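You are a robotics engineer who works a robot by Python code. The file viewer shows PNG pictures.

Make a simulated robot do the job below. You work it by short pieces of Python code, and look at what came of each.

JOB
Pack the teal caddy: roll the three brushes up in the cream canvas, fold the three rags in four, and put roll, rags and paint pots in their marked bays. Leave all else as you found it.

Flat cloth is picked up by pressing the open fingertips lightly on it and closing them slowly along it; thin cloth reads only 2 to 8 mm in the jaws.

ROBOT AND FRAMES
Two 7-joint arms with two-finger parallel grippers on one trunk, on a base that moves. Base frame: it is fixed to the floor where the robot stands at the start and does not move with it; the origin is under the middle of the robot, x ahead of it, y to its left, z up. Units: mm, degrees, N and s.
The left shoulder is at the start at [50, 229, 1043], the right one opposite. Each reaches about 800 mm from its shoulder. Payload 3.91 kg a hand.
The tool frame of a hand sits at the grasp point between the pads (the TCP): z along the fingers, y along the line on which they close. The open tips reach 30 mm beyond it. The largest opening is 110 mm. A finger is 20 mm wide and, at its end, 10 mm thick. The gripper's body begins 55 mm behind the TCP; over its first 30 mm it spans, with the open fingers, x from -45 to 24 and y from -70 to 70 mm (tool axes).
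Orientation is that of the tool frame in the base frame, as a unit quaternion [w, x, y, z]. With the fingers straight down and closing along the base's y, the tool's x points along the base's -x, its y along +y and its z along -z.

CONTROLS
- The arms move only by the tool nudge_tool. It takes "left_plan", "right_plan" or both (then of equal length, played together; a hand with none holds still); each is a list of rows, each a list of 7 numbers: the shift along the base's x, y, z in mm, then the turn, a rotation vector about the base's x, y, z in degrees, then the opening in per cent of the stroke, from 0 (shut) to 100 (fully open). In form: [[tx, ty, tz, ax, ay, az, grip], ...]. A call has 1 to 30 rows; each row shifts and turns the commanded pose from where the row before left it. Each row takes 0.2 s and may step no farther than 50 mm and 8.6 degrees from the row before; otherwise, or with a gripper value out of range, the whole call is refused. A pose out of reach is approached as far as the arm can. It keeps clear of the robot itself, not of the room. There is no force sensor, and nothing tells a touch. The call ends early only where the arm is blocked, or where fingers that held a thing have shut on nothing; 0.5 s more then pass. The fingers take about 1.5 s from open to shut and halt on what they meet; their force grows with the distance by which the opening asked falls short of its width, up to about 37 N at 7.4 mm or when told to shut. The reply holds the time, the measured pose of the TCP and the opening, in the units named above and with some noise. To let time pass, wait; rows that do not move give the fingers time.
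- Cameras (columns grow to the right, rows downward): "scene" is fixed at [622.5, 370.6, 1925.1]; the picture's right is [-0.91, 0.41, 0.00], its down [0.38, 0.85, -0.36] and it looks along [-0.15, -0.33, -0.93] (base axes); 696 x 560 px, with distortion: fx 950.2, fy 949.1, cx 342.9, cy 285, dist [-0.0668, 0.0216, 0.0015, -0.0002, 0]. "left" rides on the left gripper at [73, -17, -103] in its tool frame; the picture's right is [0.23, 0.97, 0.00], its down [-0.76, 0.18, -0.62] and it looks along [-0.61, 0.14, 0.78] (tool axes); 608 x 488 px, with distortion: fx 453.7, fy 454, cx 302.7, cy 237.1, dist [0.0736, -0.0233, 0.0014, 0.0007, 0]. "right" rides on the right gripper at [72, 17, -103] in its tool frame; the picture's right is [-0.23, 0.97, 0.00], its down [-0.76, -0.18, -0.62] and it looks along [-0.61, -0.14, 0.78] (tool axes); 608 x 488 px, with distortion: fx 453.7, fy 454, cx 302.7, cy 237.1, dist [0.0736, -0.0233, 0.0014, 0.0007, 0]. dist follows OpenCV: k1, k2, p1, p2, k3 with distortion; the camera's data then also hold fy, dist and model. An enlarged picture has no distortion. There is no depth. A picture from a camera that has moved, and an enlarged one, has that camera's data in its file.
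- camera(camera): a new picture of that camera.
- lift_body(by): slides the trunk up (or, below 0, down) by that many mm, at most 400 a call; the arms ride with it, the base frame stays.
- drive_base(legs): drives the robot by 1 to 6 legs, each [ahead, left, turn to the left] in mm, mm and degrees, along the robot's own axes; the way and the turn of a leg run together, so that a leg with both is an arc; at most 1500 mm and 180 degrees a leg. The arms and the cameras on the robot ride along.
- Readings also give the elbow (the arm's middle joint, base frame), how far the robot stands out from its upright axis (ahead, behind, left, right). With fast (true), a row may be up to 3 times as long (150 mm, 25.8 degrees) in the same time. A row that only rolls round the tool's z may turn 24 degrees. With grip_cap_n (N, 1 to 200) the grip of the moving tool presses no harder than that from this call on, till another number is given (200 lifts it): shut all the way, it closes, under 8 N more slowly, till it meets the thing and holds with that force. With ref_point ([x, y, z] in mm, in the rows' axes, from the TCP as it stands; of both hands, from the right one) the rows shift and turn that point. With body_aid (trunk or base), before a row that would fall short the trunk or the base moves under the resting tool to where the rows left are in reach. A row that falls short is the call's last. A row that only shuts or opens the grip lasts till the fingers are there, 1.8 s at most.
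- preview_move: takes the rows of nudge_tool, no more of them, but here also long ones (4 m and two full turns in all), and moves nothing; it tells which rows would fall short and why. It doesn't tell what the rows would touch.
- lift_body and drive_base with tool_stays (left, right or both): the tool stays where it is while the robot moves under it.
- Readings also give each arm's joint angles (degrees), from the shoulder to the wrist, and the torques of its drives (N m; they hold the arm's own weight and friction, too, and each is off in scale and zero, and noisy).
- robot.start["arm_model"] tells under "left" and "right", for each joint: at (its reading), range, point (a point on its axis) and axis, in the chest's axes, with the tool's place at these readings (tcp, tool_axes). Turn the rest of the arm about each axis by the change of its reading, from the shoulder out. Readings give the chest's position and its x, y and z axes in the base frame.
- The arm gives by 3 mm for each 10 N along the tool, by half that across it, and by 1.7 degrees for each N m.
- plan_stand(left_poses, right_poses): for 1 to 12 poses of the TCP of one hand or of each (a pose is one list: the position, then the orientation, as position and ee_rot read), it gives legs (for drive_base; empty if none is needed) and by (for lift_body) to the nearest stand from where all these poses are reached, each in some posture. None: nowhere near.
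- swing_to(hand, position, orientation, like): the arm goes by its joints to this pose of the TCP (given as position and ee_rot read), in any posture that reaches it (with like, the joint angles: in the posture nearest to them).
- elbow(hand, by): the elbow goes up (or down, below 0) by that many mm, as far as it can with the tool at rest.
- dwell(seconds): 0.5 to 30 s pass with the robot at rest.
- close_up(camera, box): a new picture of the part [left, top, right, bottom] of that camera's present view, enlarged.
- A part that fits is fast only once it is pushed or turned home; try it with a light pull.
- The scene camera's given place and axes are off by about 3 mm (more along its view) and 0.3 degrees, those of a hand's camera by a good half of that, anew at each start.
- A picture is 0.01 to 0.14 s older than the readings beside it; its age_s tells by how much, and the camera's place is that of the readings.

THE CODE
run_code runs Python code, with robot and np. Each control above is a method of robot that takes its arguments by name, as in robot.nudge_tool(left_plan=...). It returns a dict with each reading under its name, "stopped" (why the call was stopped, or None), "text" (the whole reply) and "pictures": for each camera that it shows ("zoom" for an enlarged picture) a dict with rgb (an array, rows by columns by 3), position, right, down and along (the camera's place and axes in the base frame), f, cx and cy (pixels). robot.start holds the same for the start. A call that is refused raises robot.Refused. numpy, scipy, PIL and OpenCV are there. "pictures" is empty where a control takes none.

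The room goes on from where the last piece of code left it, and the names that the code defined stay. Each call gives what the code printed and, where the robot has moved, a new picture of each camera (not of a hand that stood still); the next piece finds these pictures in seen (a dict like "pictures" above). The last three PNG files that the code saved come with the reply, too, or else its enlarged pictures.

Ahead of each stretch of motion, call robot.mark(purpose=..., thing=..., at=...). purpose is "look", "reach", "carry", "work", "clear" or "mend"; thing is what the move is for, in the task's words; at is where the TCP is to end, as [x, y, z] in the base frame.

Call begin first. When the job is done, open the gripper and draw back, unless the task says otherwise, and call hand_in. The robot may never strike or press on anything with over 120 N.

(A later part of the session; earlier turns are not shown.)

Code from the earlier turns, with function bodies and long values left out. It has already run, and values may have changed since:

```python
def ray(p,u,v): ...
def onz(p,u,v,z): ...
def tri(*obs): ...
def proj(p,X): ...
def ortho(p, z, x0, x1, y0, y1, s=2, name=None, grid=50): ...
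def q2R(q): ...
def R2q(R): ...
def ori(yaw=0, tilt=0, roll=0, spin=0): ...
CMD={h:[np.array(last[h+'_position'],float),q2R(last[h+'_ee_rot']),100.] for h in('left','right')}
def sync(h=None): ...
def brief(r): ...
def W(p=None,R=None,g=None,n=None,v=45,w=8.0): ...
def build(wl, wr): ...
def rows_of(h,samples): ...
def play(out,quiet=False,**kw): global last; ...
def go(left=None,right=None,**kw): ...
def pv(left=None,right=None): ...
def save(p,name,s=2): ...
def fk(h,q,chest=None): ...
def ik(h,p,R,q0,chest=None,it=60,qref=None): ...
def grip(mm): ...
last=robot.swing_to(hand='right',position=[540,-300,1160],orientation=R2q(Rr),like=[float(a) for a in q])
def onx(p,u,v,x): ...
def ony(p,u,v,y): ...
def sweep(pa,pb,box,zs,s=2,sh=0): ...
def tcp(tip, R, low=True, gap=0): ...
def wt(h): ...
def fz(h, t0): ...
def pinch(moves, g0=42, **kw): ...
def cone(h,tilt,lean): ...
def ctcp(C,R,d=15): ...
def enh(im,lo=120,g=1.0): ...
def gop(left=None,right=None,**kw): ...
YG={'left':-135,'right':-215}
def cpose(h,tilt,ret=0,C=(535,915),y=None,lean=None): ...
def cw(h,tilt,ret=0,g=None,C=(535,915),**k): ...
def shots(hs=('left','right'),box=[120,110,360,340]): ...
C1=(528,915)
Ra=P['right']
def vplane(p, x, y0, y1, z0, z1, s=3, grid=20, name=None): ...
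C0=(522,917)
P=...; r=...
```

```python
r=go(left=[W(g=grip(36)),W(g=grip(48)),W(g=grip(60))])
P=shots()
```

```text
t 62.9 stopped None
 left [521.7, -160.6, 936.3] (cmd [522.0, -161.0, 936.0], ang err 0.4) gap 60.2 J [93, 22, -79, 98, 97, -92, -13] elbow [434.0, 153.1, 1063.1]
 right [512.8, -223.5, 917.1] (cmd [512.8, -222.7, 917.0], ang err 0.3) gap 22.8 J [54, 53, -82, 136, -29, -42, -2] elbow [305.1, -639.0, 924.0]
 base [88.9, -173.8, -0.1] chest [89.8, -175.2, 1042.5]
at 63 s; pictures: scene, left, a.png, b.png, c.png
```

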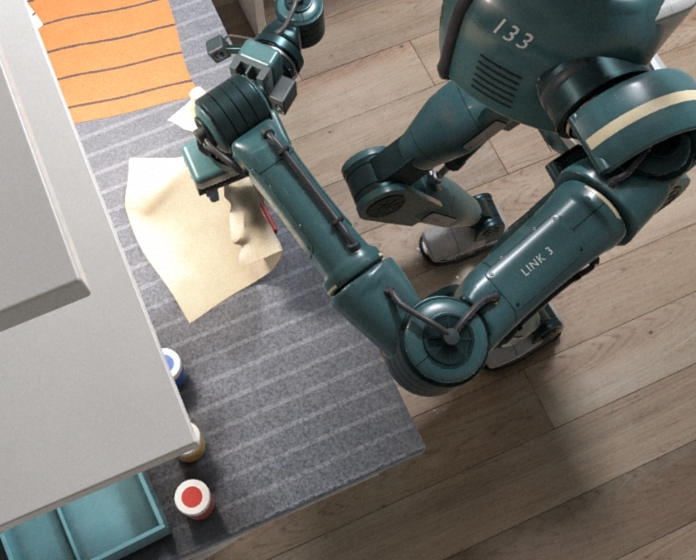

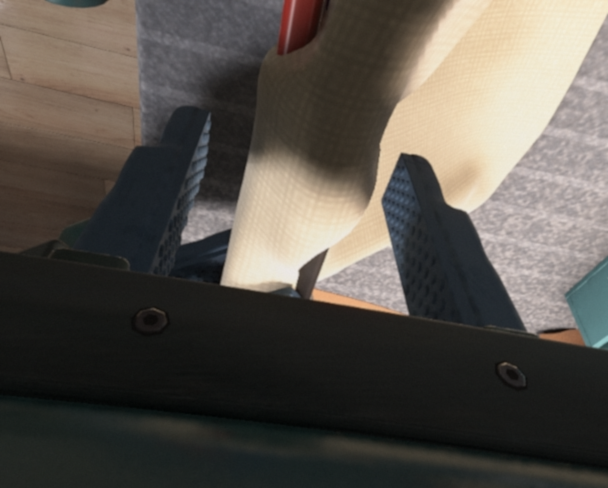

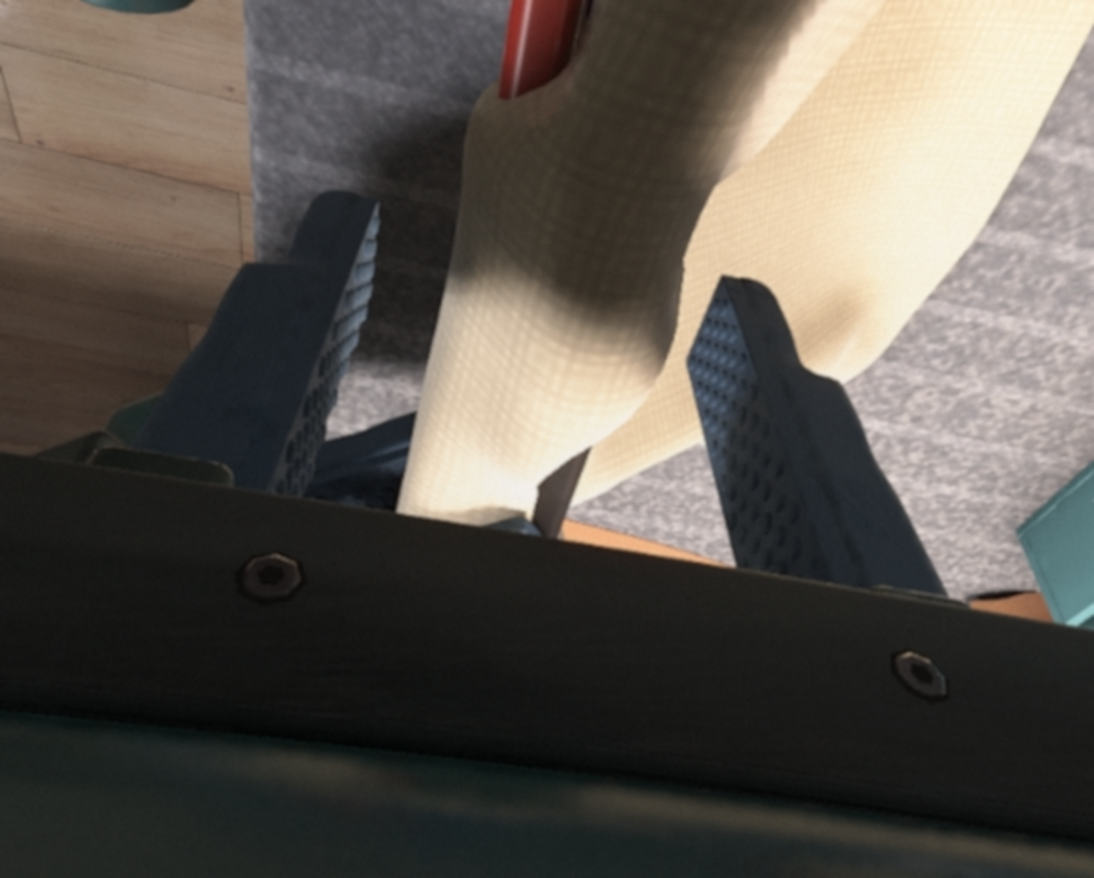

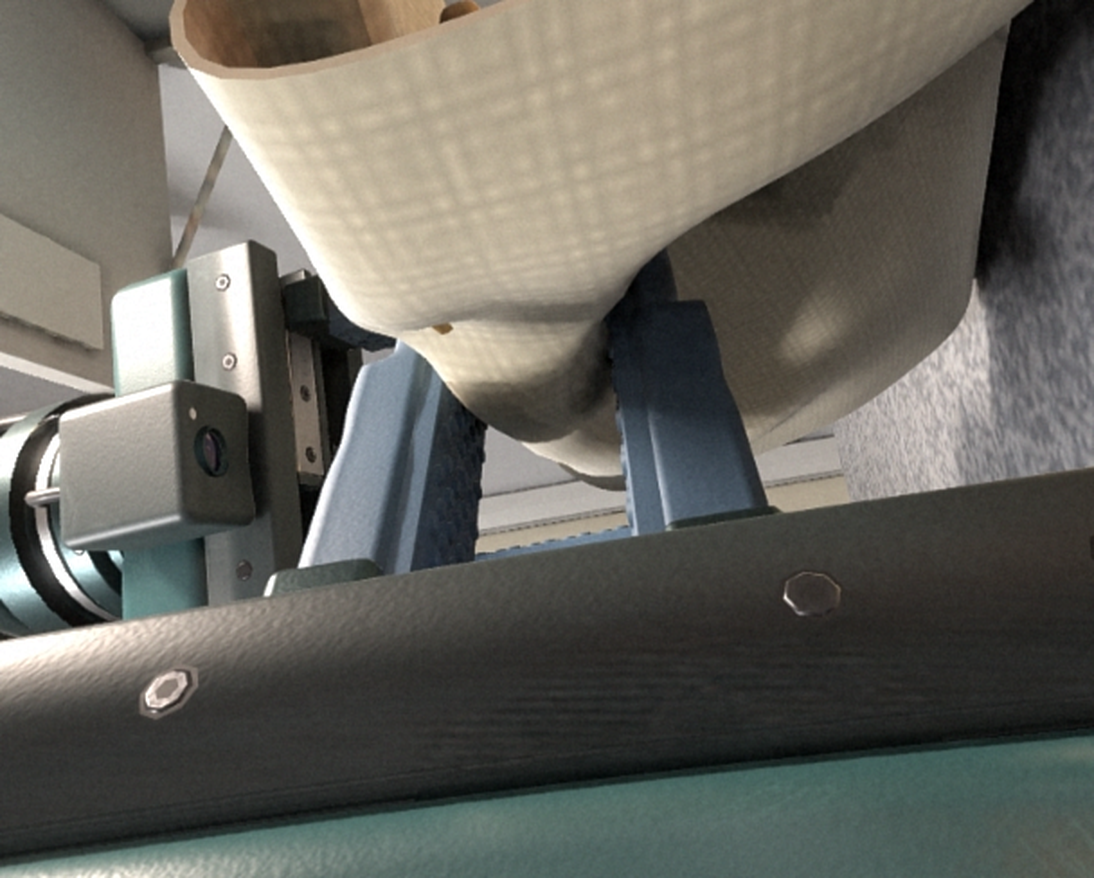

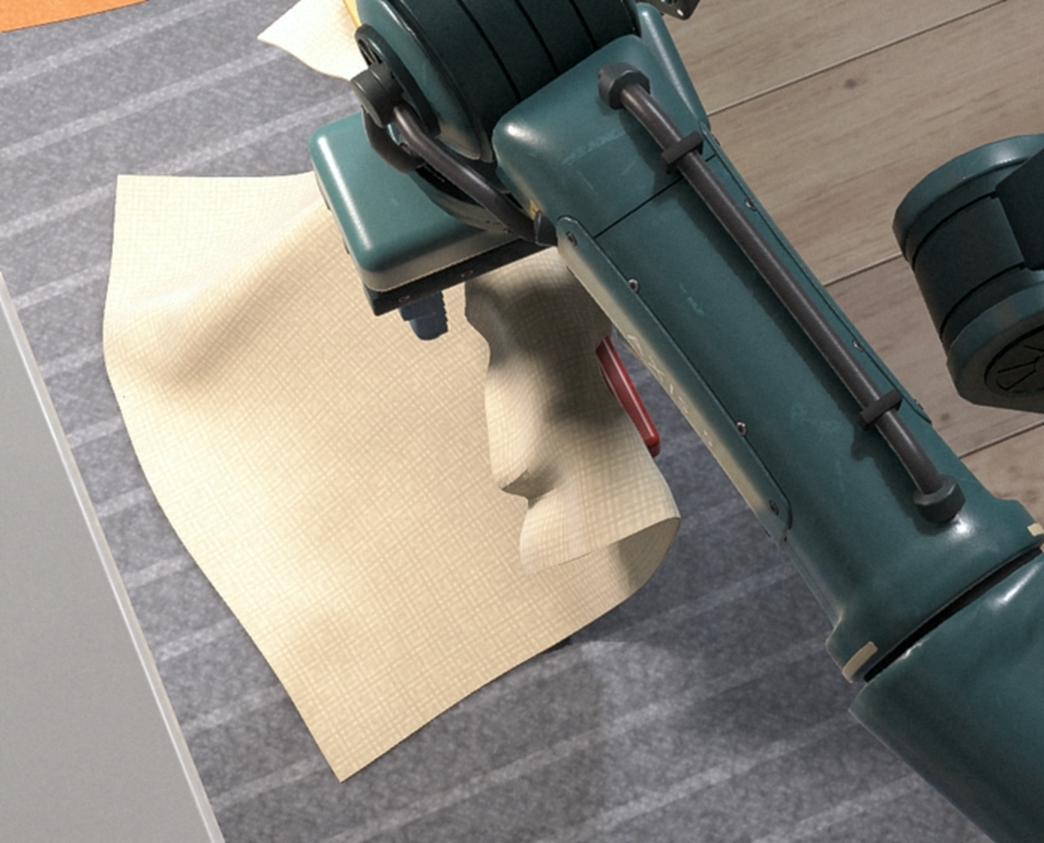

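```python
C0=(522,917)
YG['left']=-138
p,R=cpose('left',20,32,C0,y=-148,lean=24)
wl=[W(p,R,grip(70)),cw('left',55,24,70,C0),cw('left',90,16,70,C0),cw('left',90,-3,70,(522,914),v=10)]
r=gop(wl)
if r:P=shots()
```

```text
16 rows; every row is in reach
t 66.5 stopped None
 left [511.8, -129.6, 914.2] (cmd [512.8, -130.3, 914.0], ang err 0.3) gap 70.0 J [45, 51, -74, 136, -28, -39, -7] elbow [292.2, 284.0, 900.0]
 right [512.8, -223.5, 917.2] (cmd [512.8, -222.7, 917.0], ang err 0.3) gap 22.8 J [53, 53, -82, 136, -29, -42, -2] elbow [303.9, -639.1, 924.1]
 base [88.9, -173.8, -0.1] chest [89.6, -175.4, 1043.1]
at 66 s; pictures: scene, left, a.png, b.png, c.png
```

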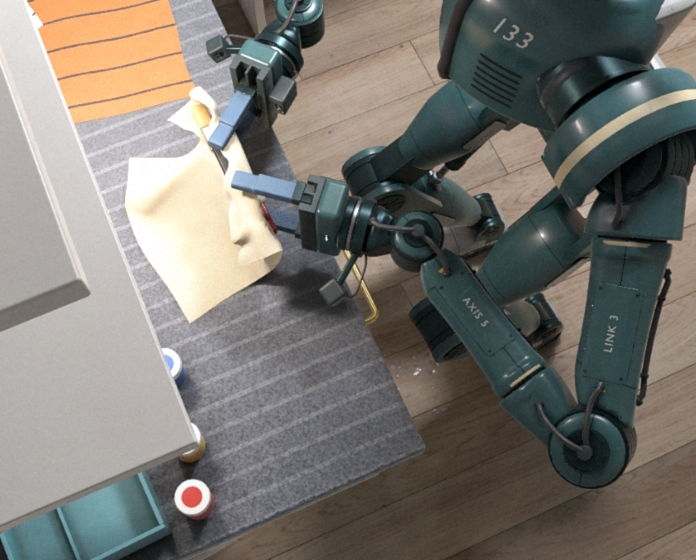

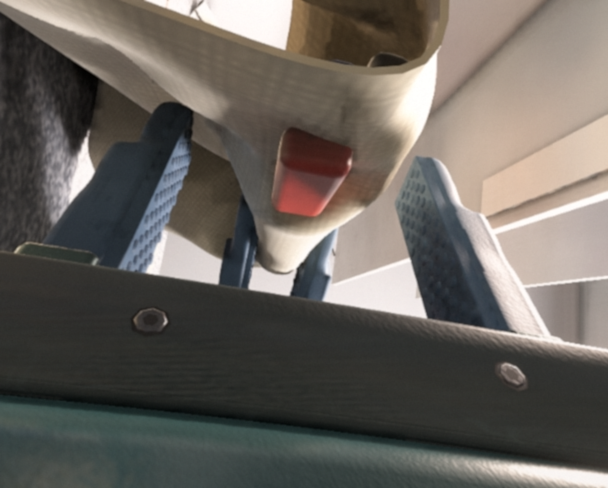

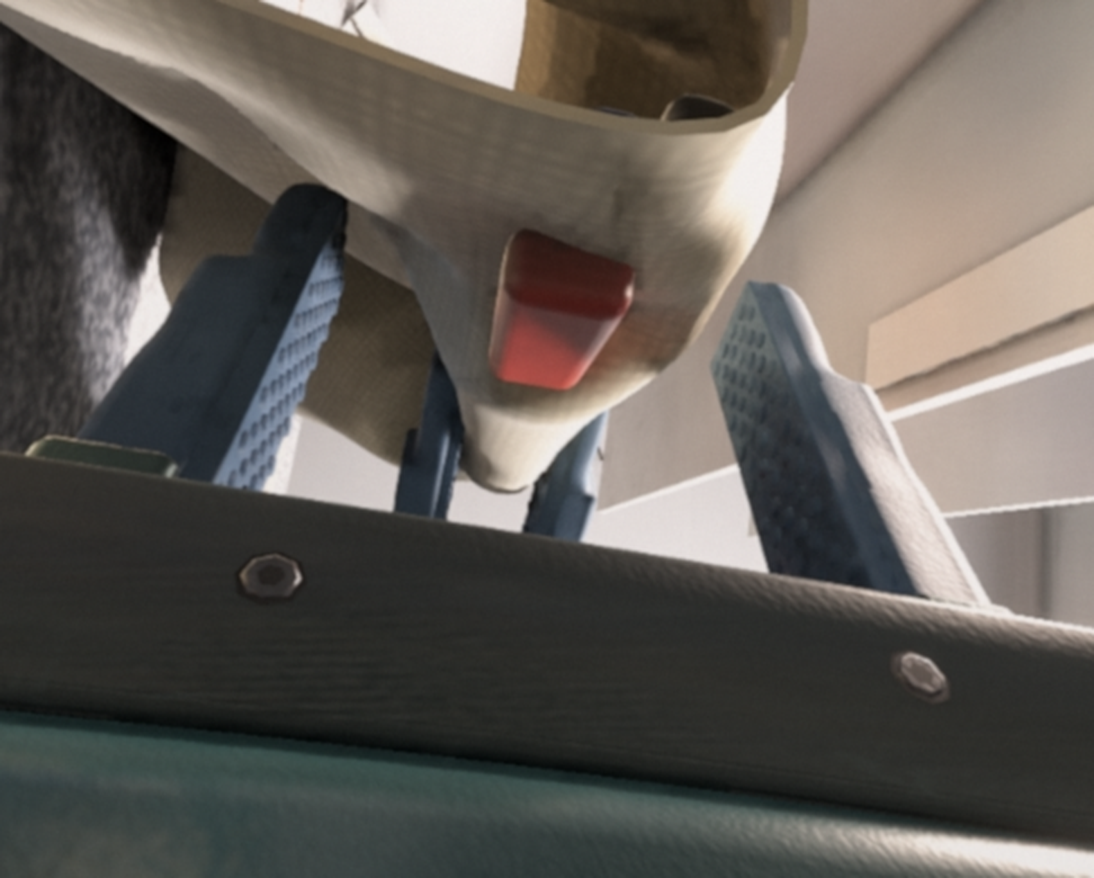

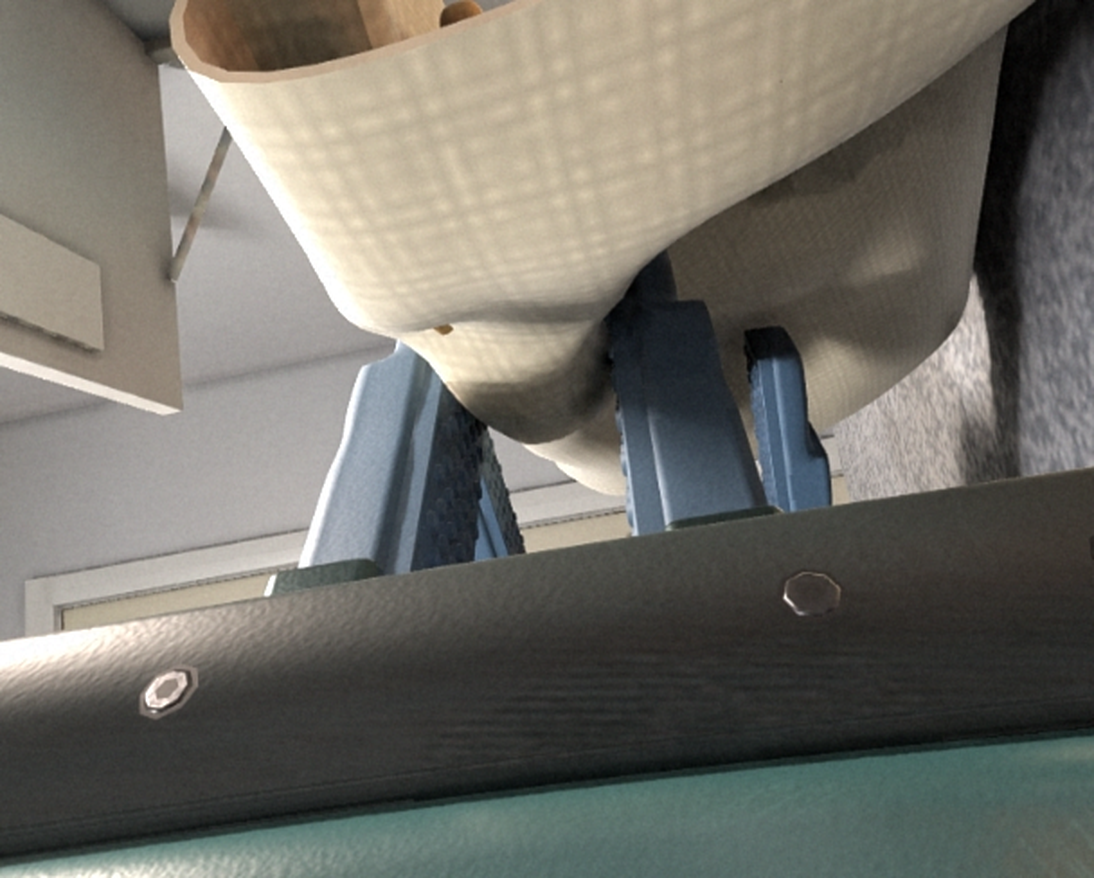

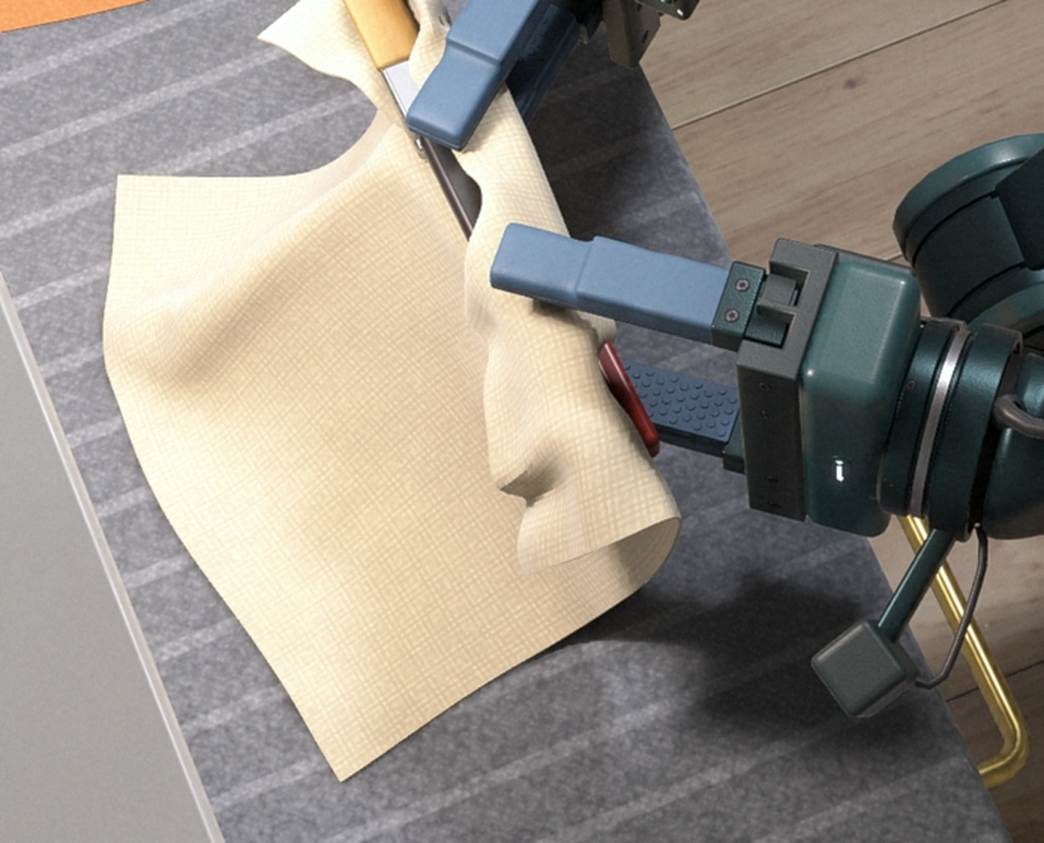

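```python
r=go(left=[W(g=grip(58)),W(g=grip(48)),W(g=grip(38)),W(g=0)],grip_cap_n=5,quiet=True);print(last['left_finger_gap'])
CL,CR=(522,914),(522,917)
def stroke(h,t0,t1,C0,C1,ret=-3,n=None):
    n=n or int(np.ceil(abs(t1-t0)/7.5));o=[]
    for s in np.linspace(0,1,n+1)[1:]:
        C=np.array(C0)*(1-s)+np.array(C1)*s
        p,R=cpose(h,t0+(t1-t0)*s,ret,C);o.append((p,R,CMD[h][2]))
    return o
out={'left':stroke('left',90,-90,CL,(518,920)),'right':stroke('right',90,-90,CR,(518,920))}
robot.mark(purpose='work',thing='roll the brushes up in the cream canvas',at=out['left'][-1][0].round().tolist())
r=gop(out)
if r:P=shots(box=[110,60,360,330])
```

```text
22.4
24 rows; every row is in reach
t 75.6 stopped None
 left [526.3, -130.2, 920.6] (cmd [527.2, -130.3, 920.0], ang err 0.3) gap 18.7 J [66, 21, -68, 60, 155, -106, 0] elbow [415.0, 147.0, 931.0]
 right [527.3, -223.4, 919.6] (cmd [527.2, -222.7, 920.0], ang err 0.3) gap 22.1 J [66, 21, -68, 59, 154, -106, -1] elbow [414.1, -497.1, 931.0]
 base [88.9, -173.8, -0.1] chest [89.6, -175.2, 1042.6]
at 77 s; pictures: scene, right, left, a.png, b.png, c.png
```

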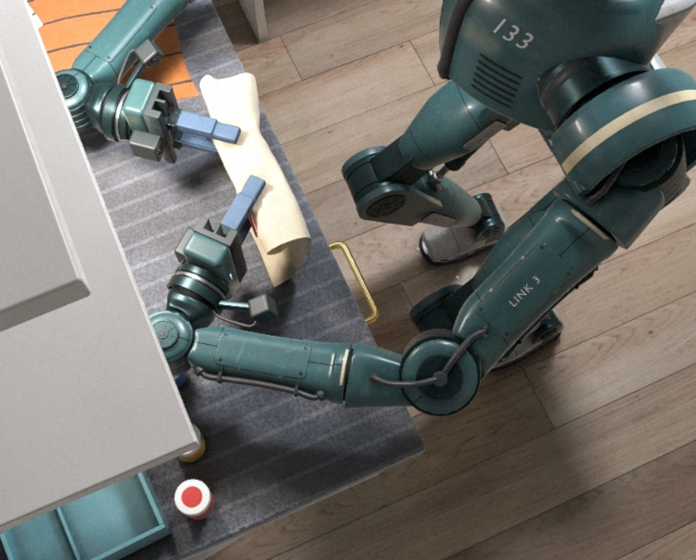

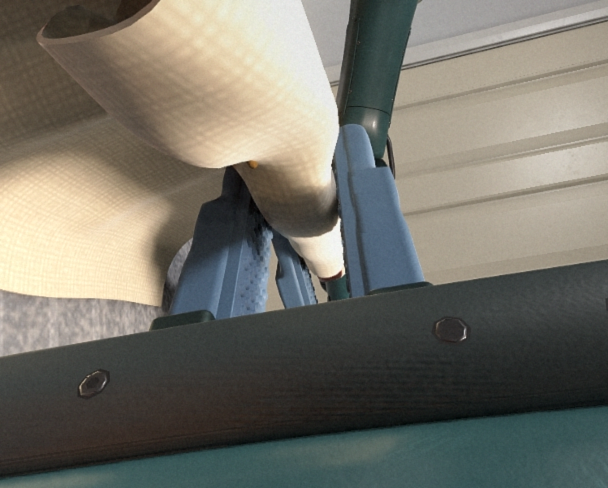

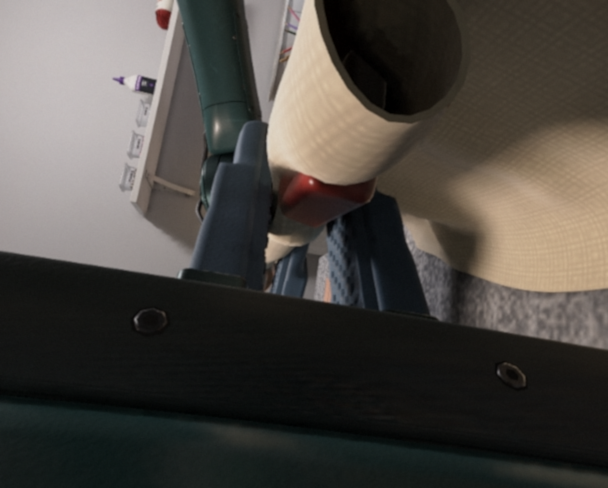

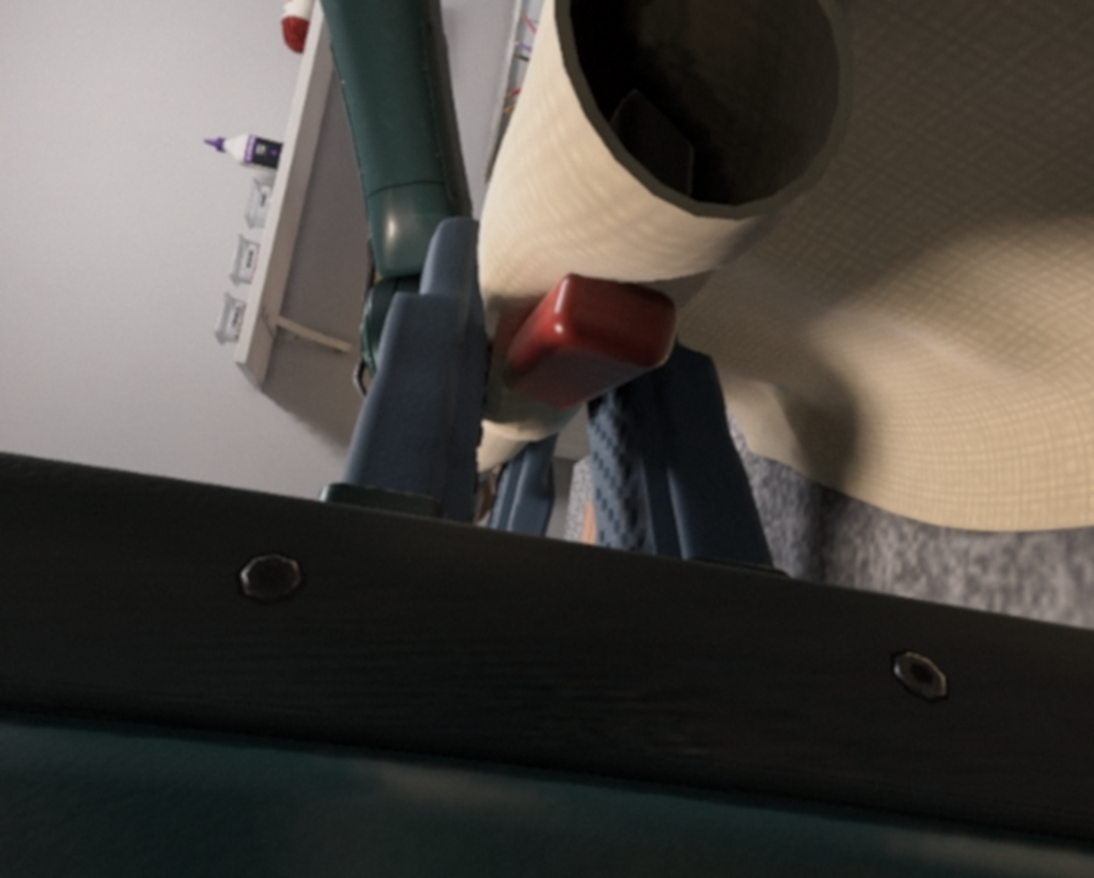

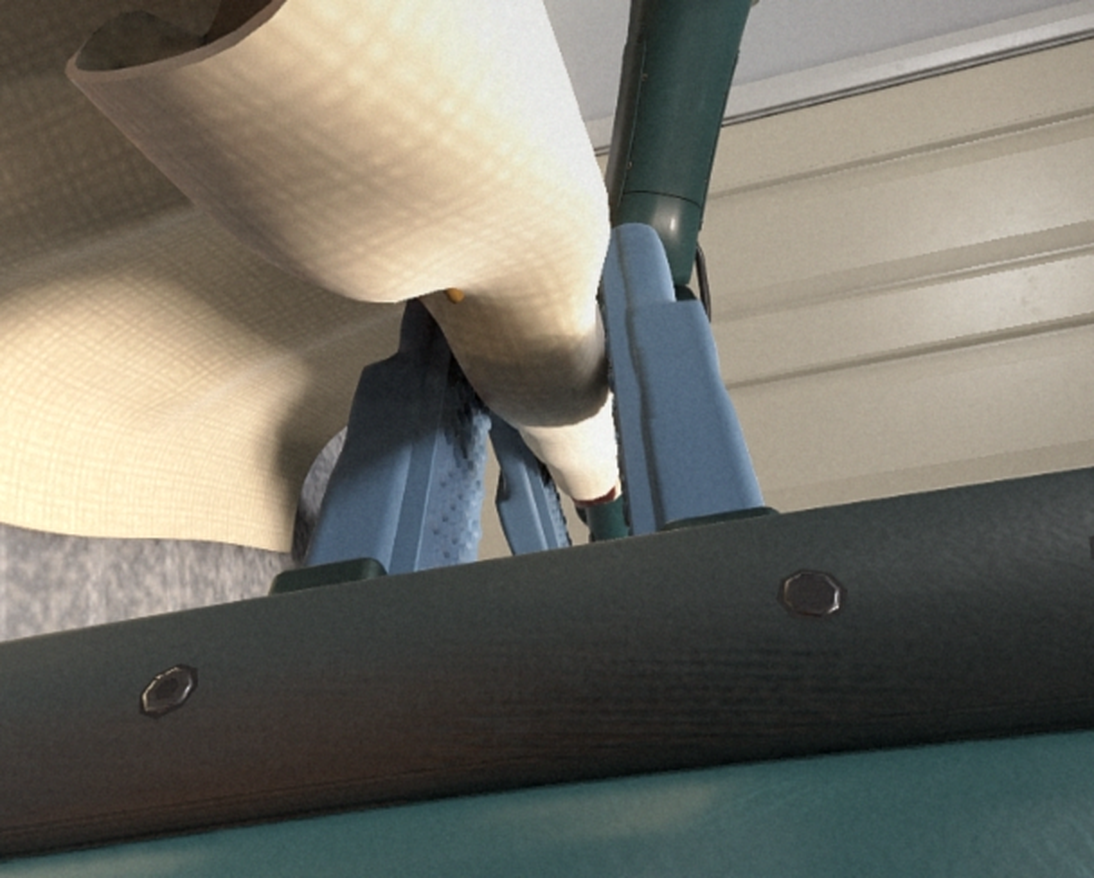

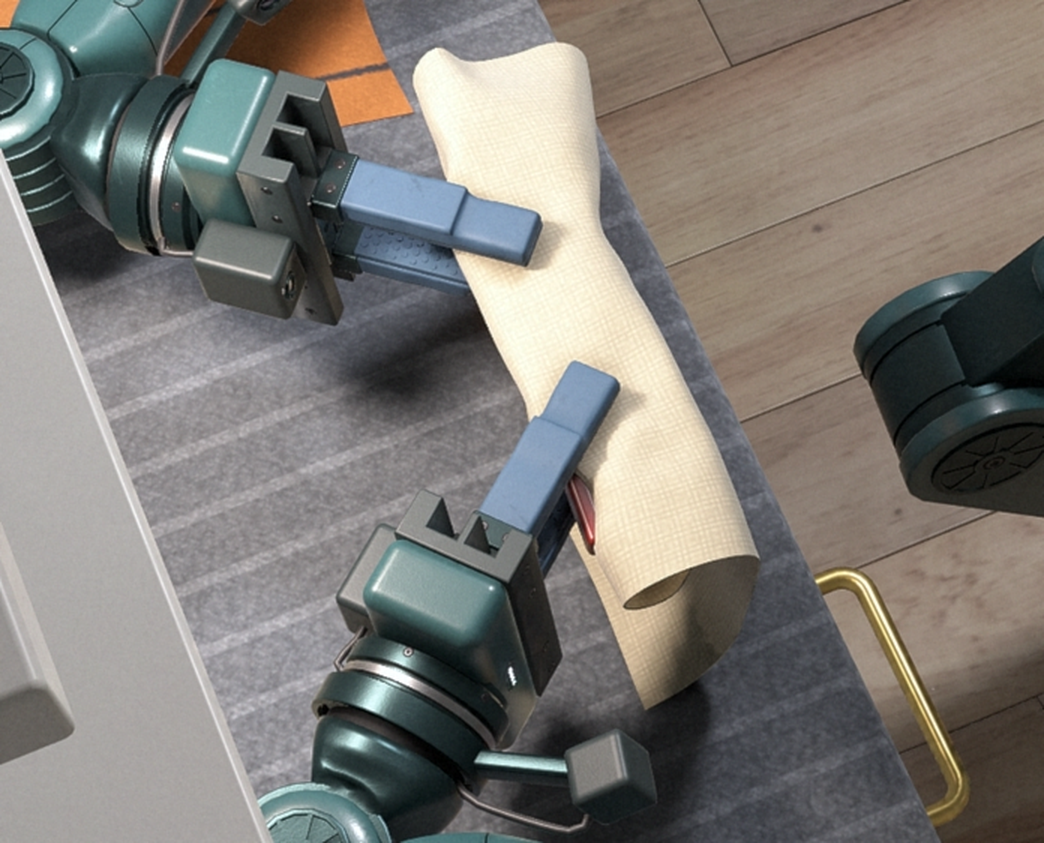

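```python
ortho(P['z'],928,450,600,-320,-20,s=4,name='a.png',grid=20)
def back(h,C,g=80,retm=34,rete=14):
    ws=[cw(h,-90,12,g,C,v=15),cw(h,-70,26,g,C),cw(h,-30,retm,g,C),cw(h,20,retm,g,C),cw(h,60,22,g-6,C),cw(h,90,rete,g-14,C)]
    return ws
C2=(518,920)
pv(back('left',C2)+[cw('left',90,-3,64,(522,918),v=10)])
```

```text
30 rows; every row is in reach
at 77 s; pictures: scene, a.png
```

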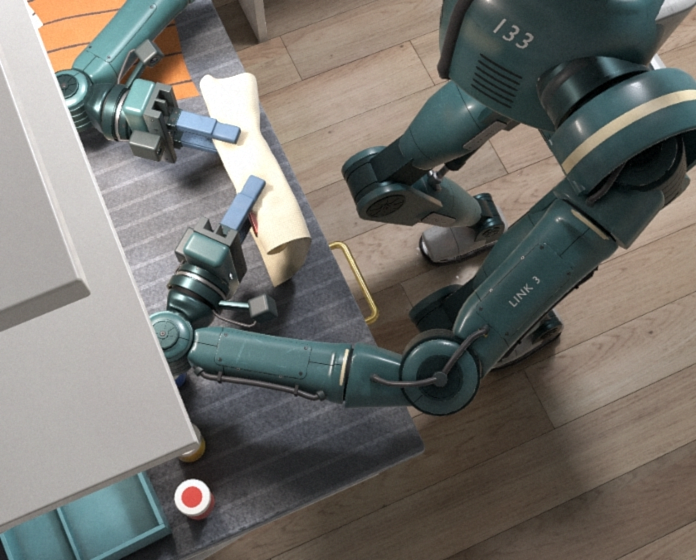

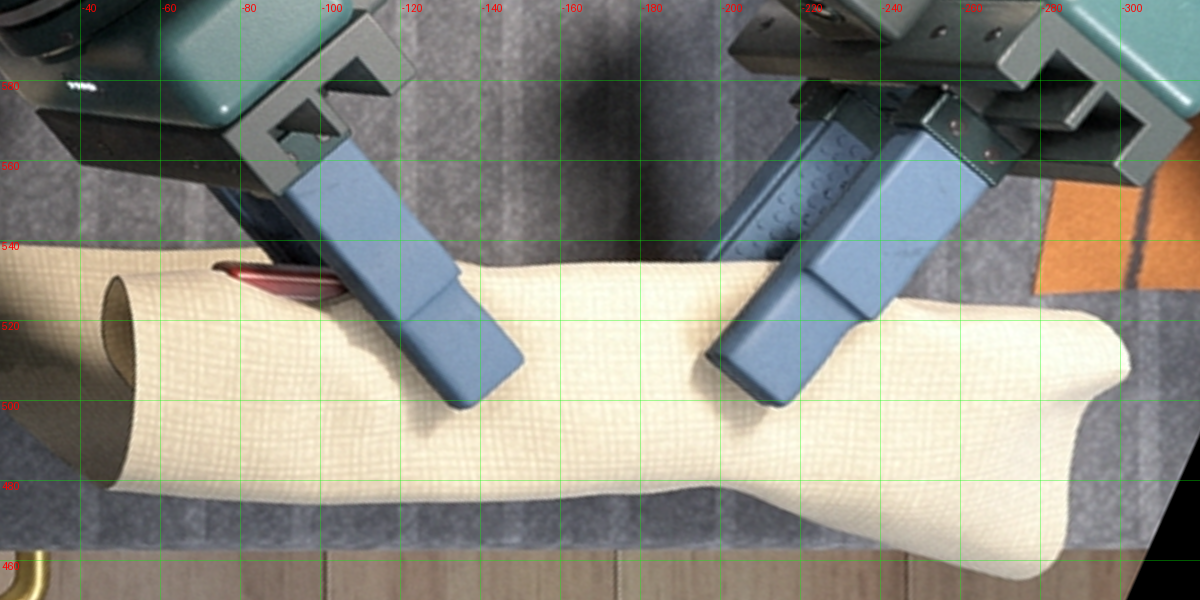

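```python
YG['left']=-142
r=go(left=[W(g=grip(32)),W(g=grip(46))],quiet=True)
wl=[cw('left',-90,10,70,(518,920),v=15),cw('left',-70,24,84,(515,920)),cw('left',-30,36,90,(510,920)),cw('left',20,36,90,(510,920)),cw('left',60,26,84,(512,920)),cw('left',90,14,66,(516,918)),cw('left',90,-3,54,(521,918),v=8)]
r=gop(wl)
if r:P=shots(box=[110,60,360,330])
```

```text
30 rows; left hand would fall short: row 24 (row 24: joint 4 at its end (1 is at the shoulder); short by 4.0 mm and 8.0 degrees; another posture of the arm reaches the last pose; with body_aid the robot looks for a place from which the rows are in reach)
NOT RUN
at 79 s; pictures: scene, left
```

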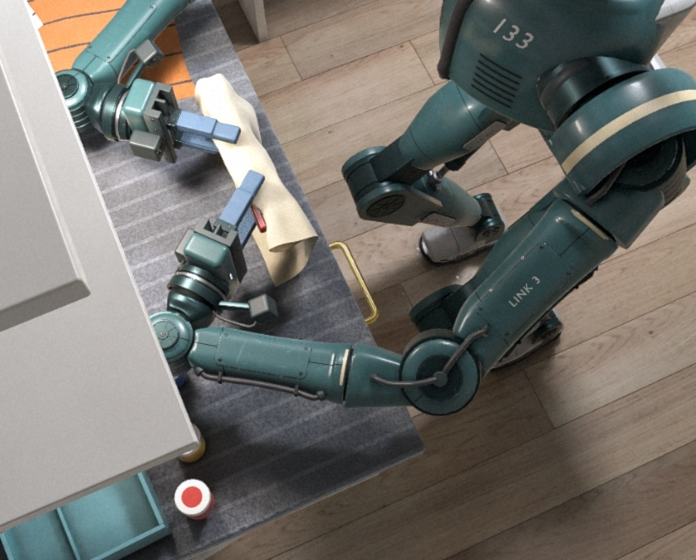

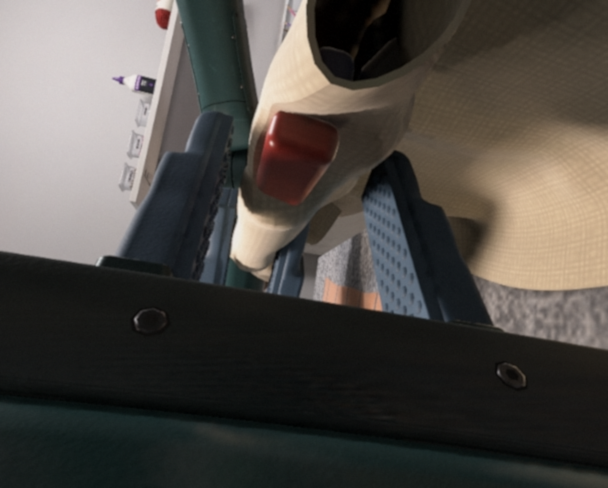

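```python
brief(last);P=shots(box=[110,60,360,330]);ortho(P['z'],928,450,600,-320,-20,s=4,name='c.png',grid=20)
wl=[cw('left',-90,10,70,(518,920),v=15),cw('left',-70,24,84,(515,920)),cw('left',-30,34,92,(512,920)),cw('left',20,28,96,(512,918)),cw('left',60,16,90,(514,916)),cw('left',90,8,66,(516,916)),cw('left',90,-3,54,(519,916),v=8)]
pv(wl)
```

```text
t 78.6 stopped None
 left [526.3, -129.9, 919.8] (cmd [527.2, -130.3, 920.0], ang err 0.2) gap 45.6 J [66, 21, -68, 60, 154, -106, -1] elbow [415.0, 147.0, 931.0]
 right [527.5, -223.4, 920.3] (cmd [527.2, -222.7, 920.0], ang err 0.4) gap 21.8 J [67, 21, -68, 59, 154, -106, -1] elbow [413.9, -496.9, 932.0]
 base [88.9, -173.8, -0.1] chest [89.6, -175.2, 1042.7]
29 rows; every row is in reach
at 79 s; pictures: scene, a.png, b.png, c.png
```

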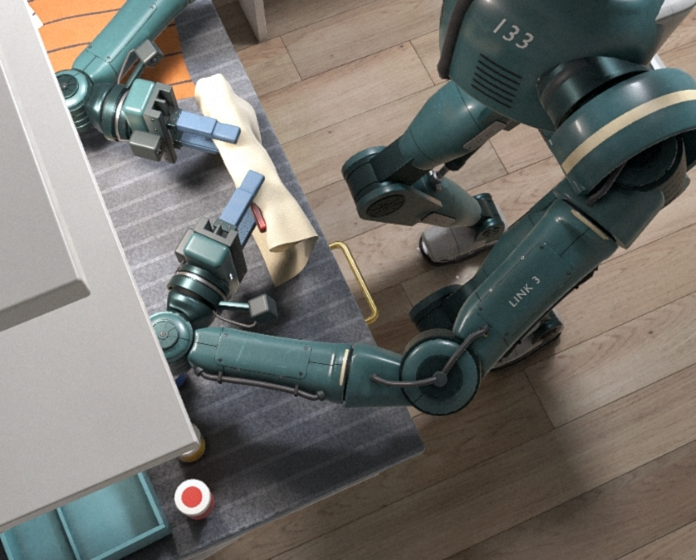

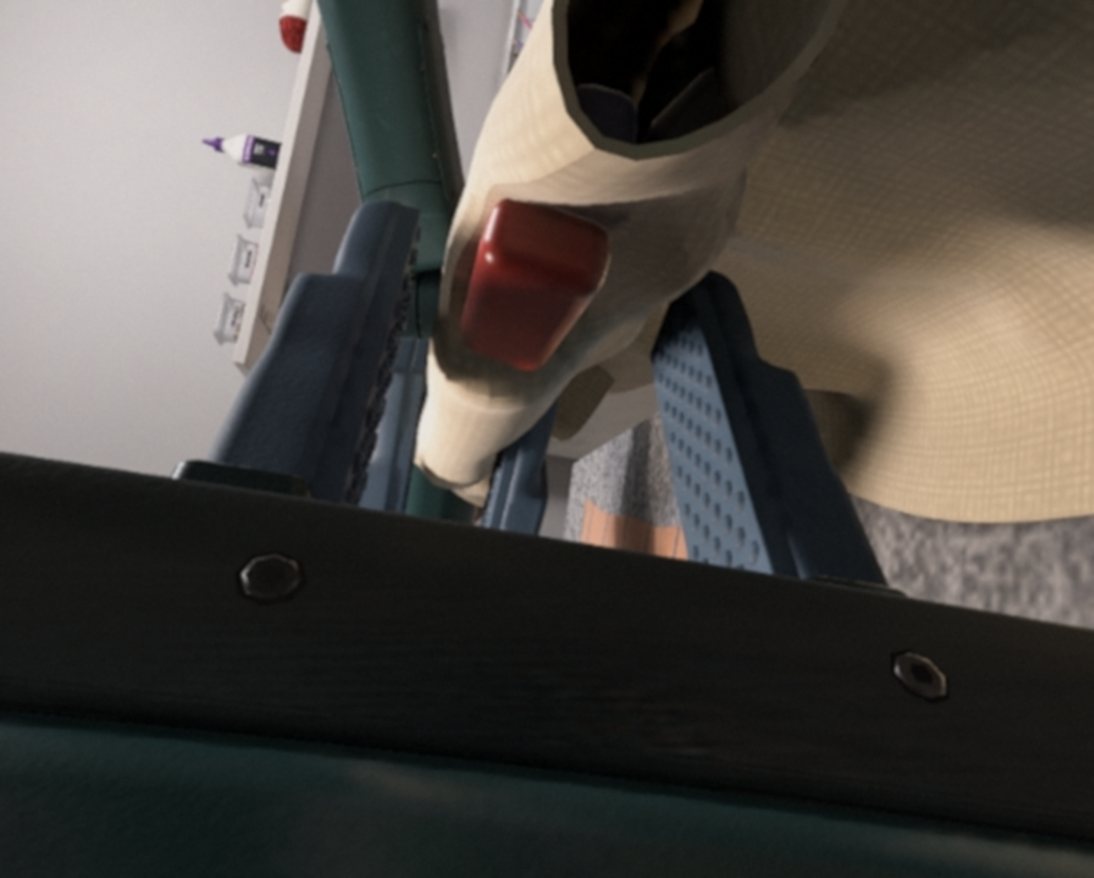

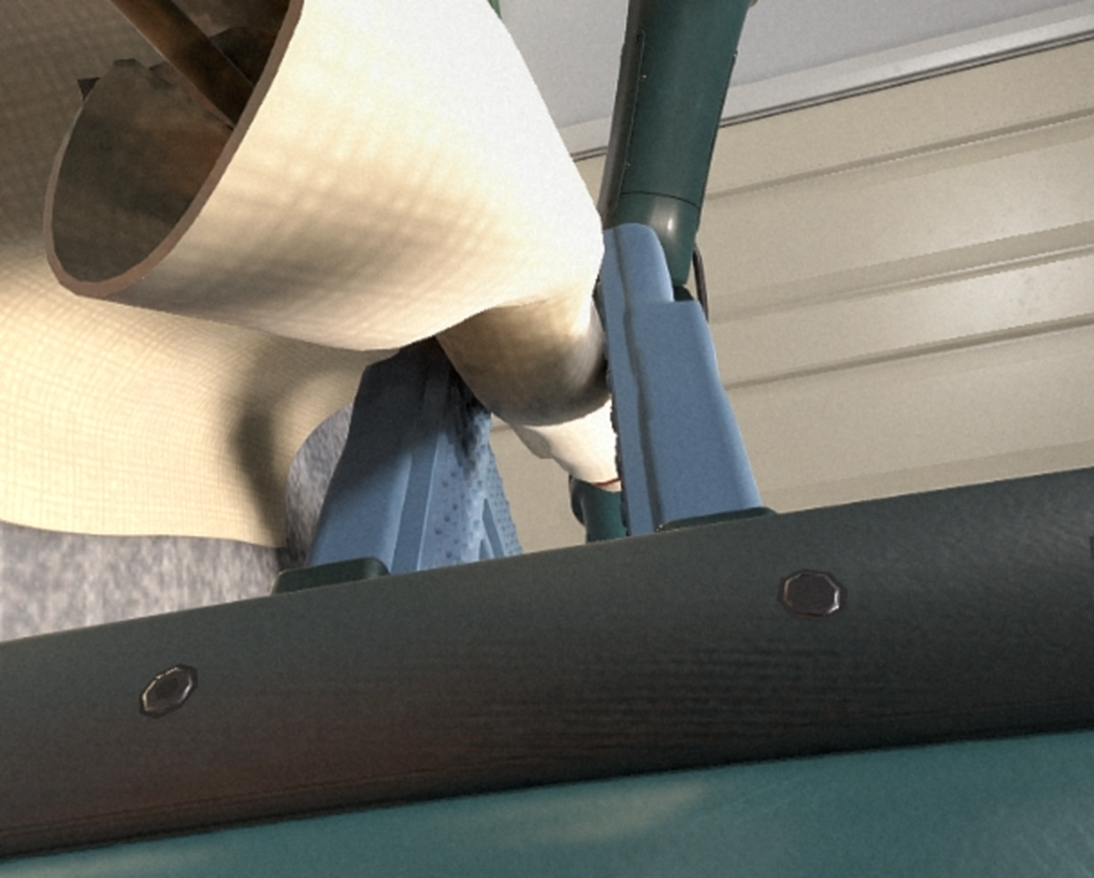

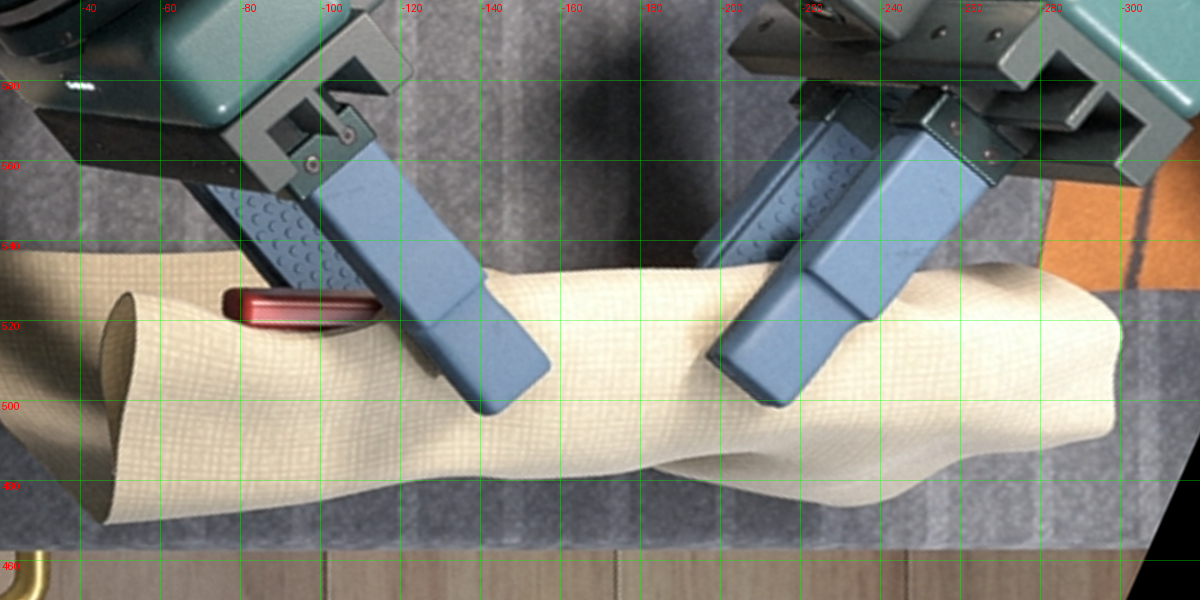

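```python
wl=[cw('left',-90,10,70,(518,920),v=15),cw('left',-70,24,84,(515,920)),cw('left',-30,34,92,(512,920)),cw('left',20,28,96,(512,918)),cw('left',60,16,90,(514,918)),cw('left',90,8,66,(516,919)),cw('left',90,-3,54,(519,920),v=8)]
r=gop(wl)
if r:P=shots(box=[110,60,360,330])
```

```text
29 rows; every row is in reach
t 85.7 stopped None
 left [508.5, -134.1, 919.9] (cmd [509.8, -134.3, 920.0], ang err 0.3) gap 62.2 J [40, 49, -68, 137, -23, -39, -14] elbow [285.8, 275.8, 883.0]
 right [527.6, -223.5, 920.4] (cmd [527.2, -222.7, 920.0], ang err 0.3) gap 21.4 J [66, 21, -68, 59, 154, -106, -1] elbow [413.9, -496.9, 932.0]
 base [88.9, -173.8, -0.1] chest [89.5, -175.2, 1043.1]
at 87 s; pictures: scene, left, a.png, b.png, c.png
```

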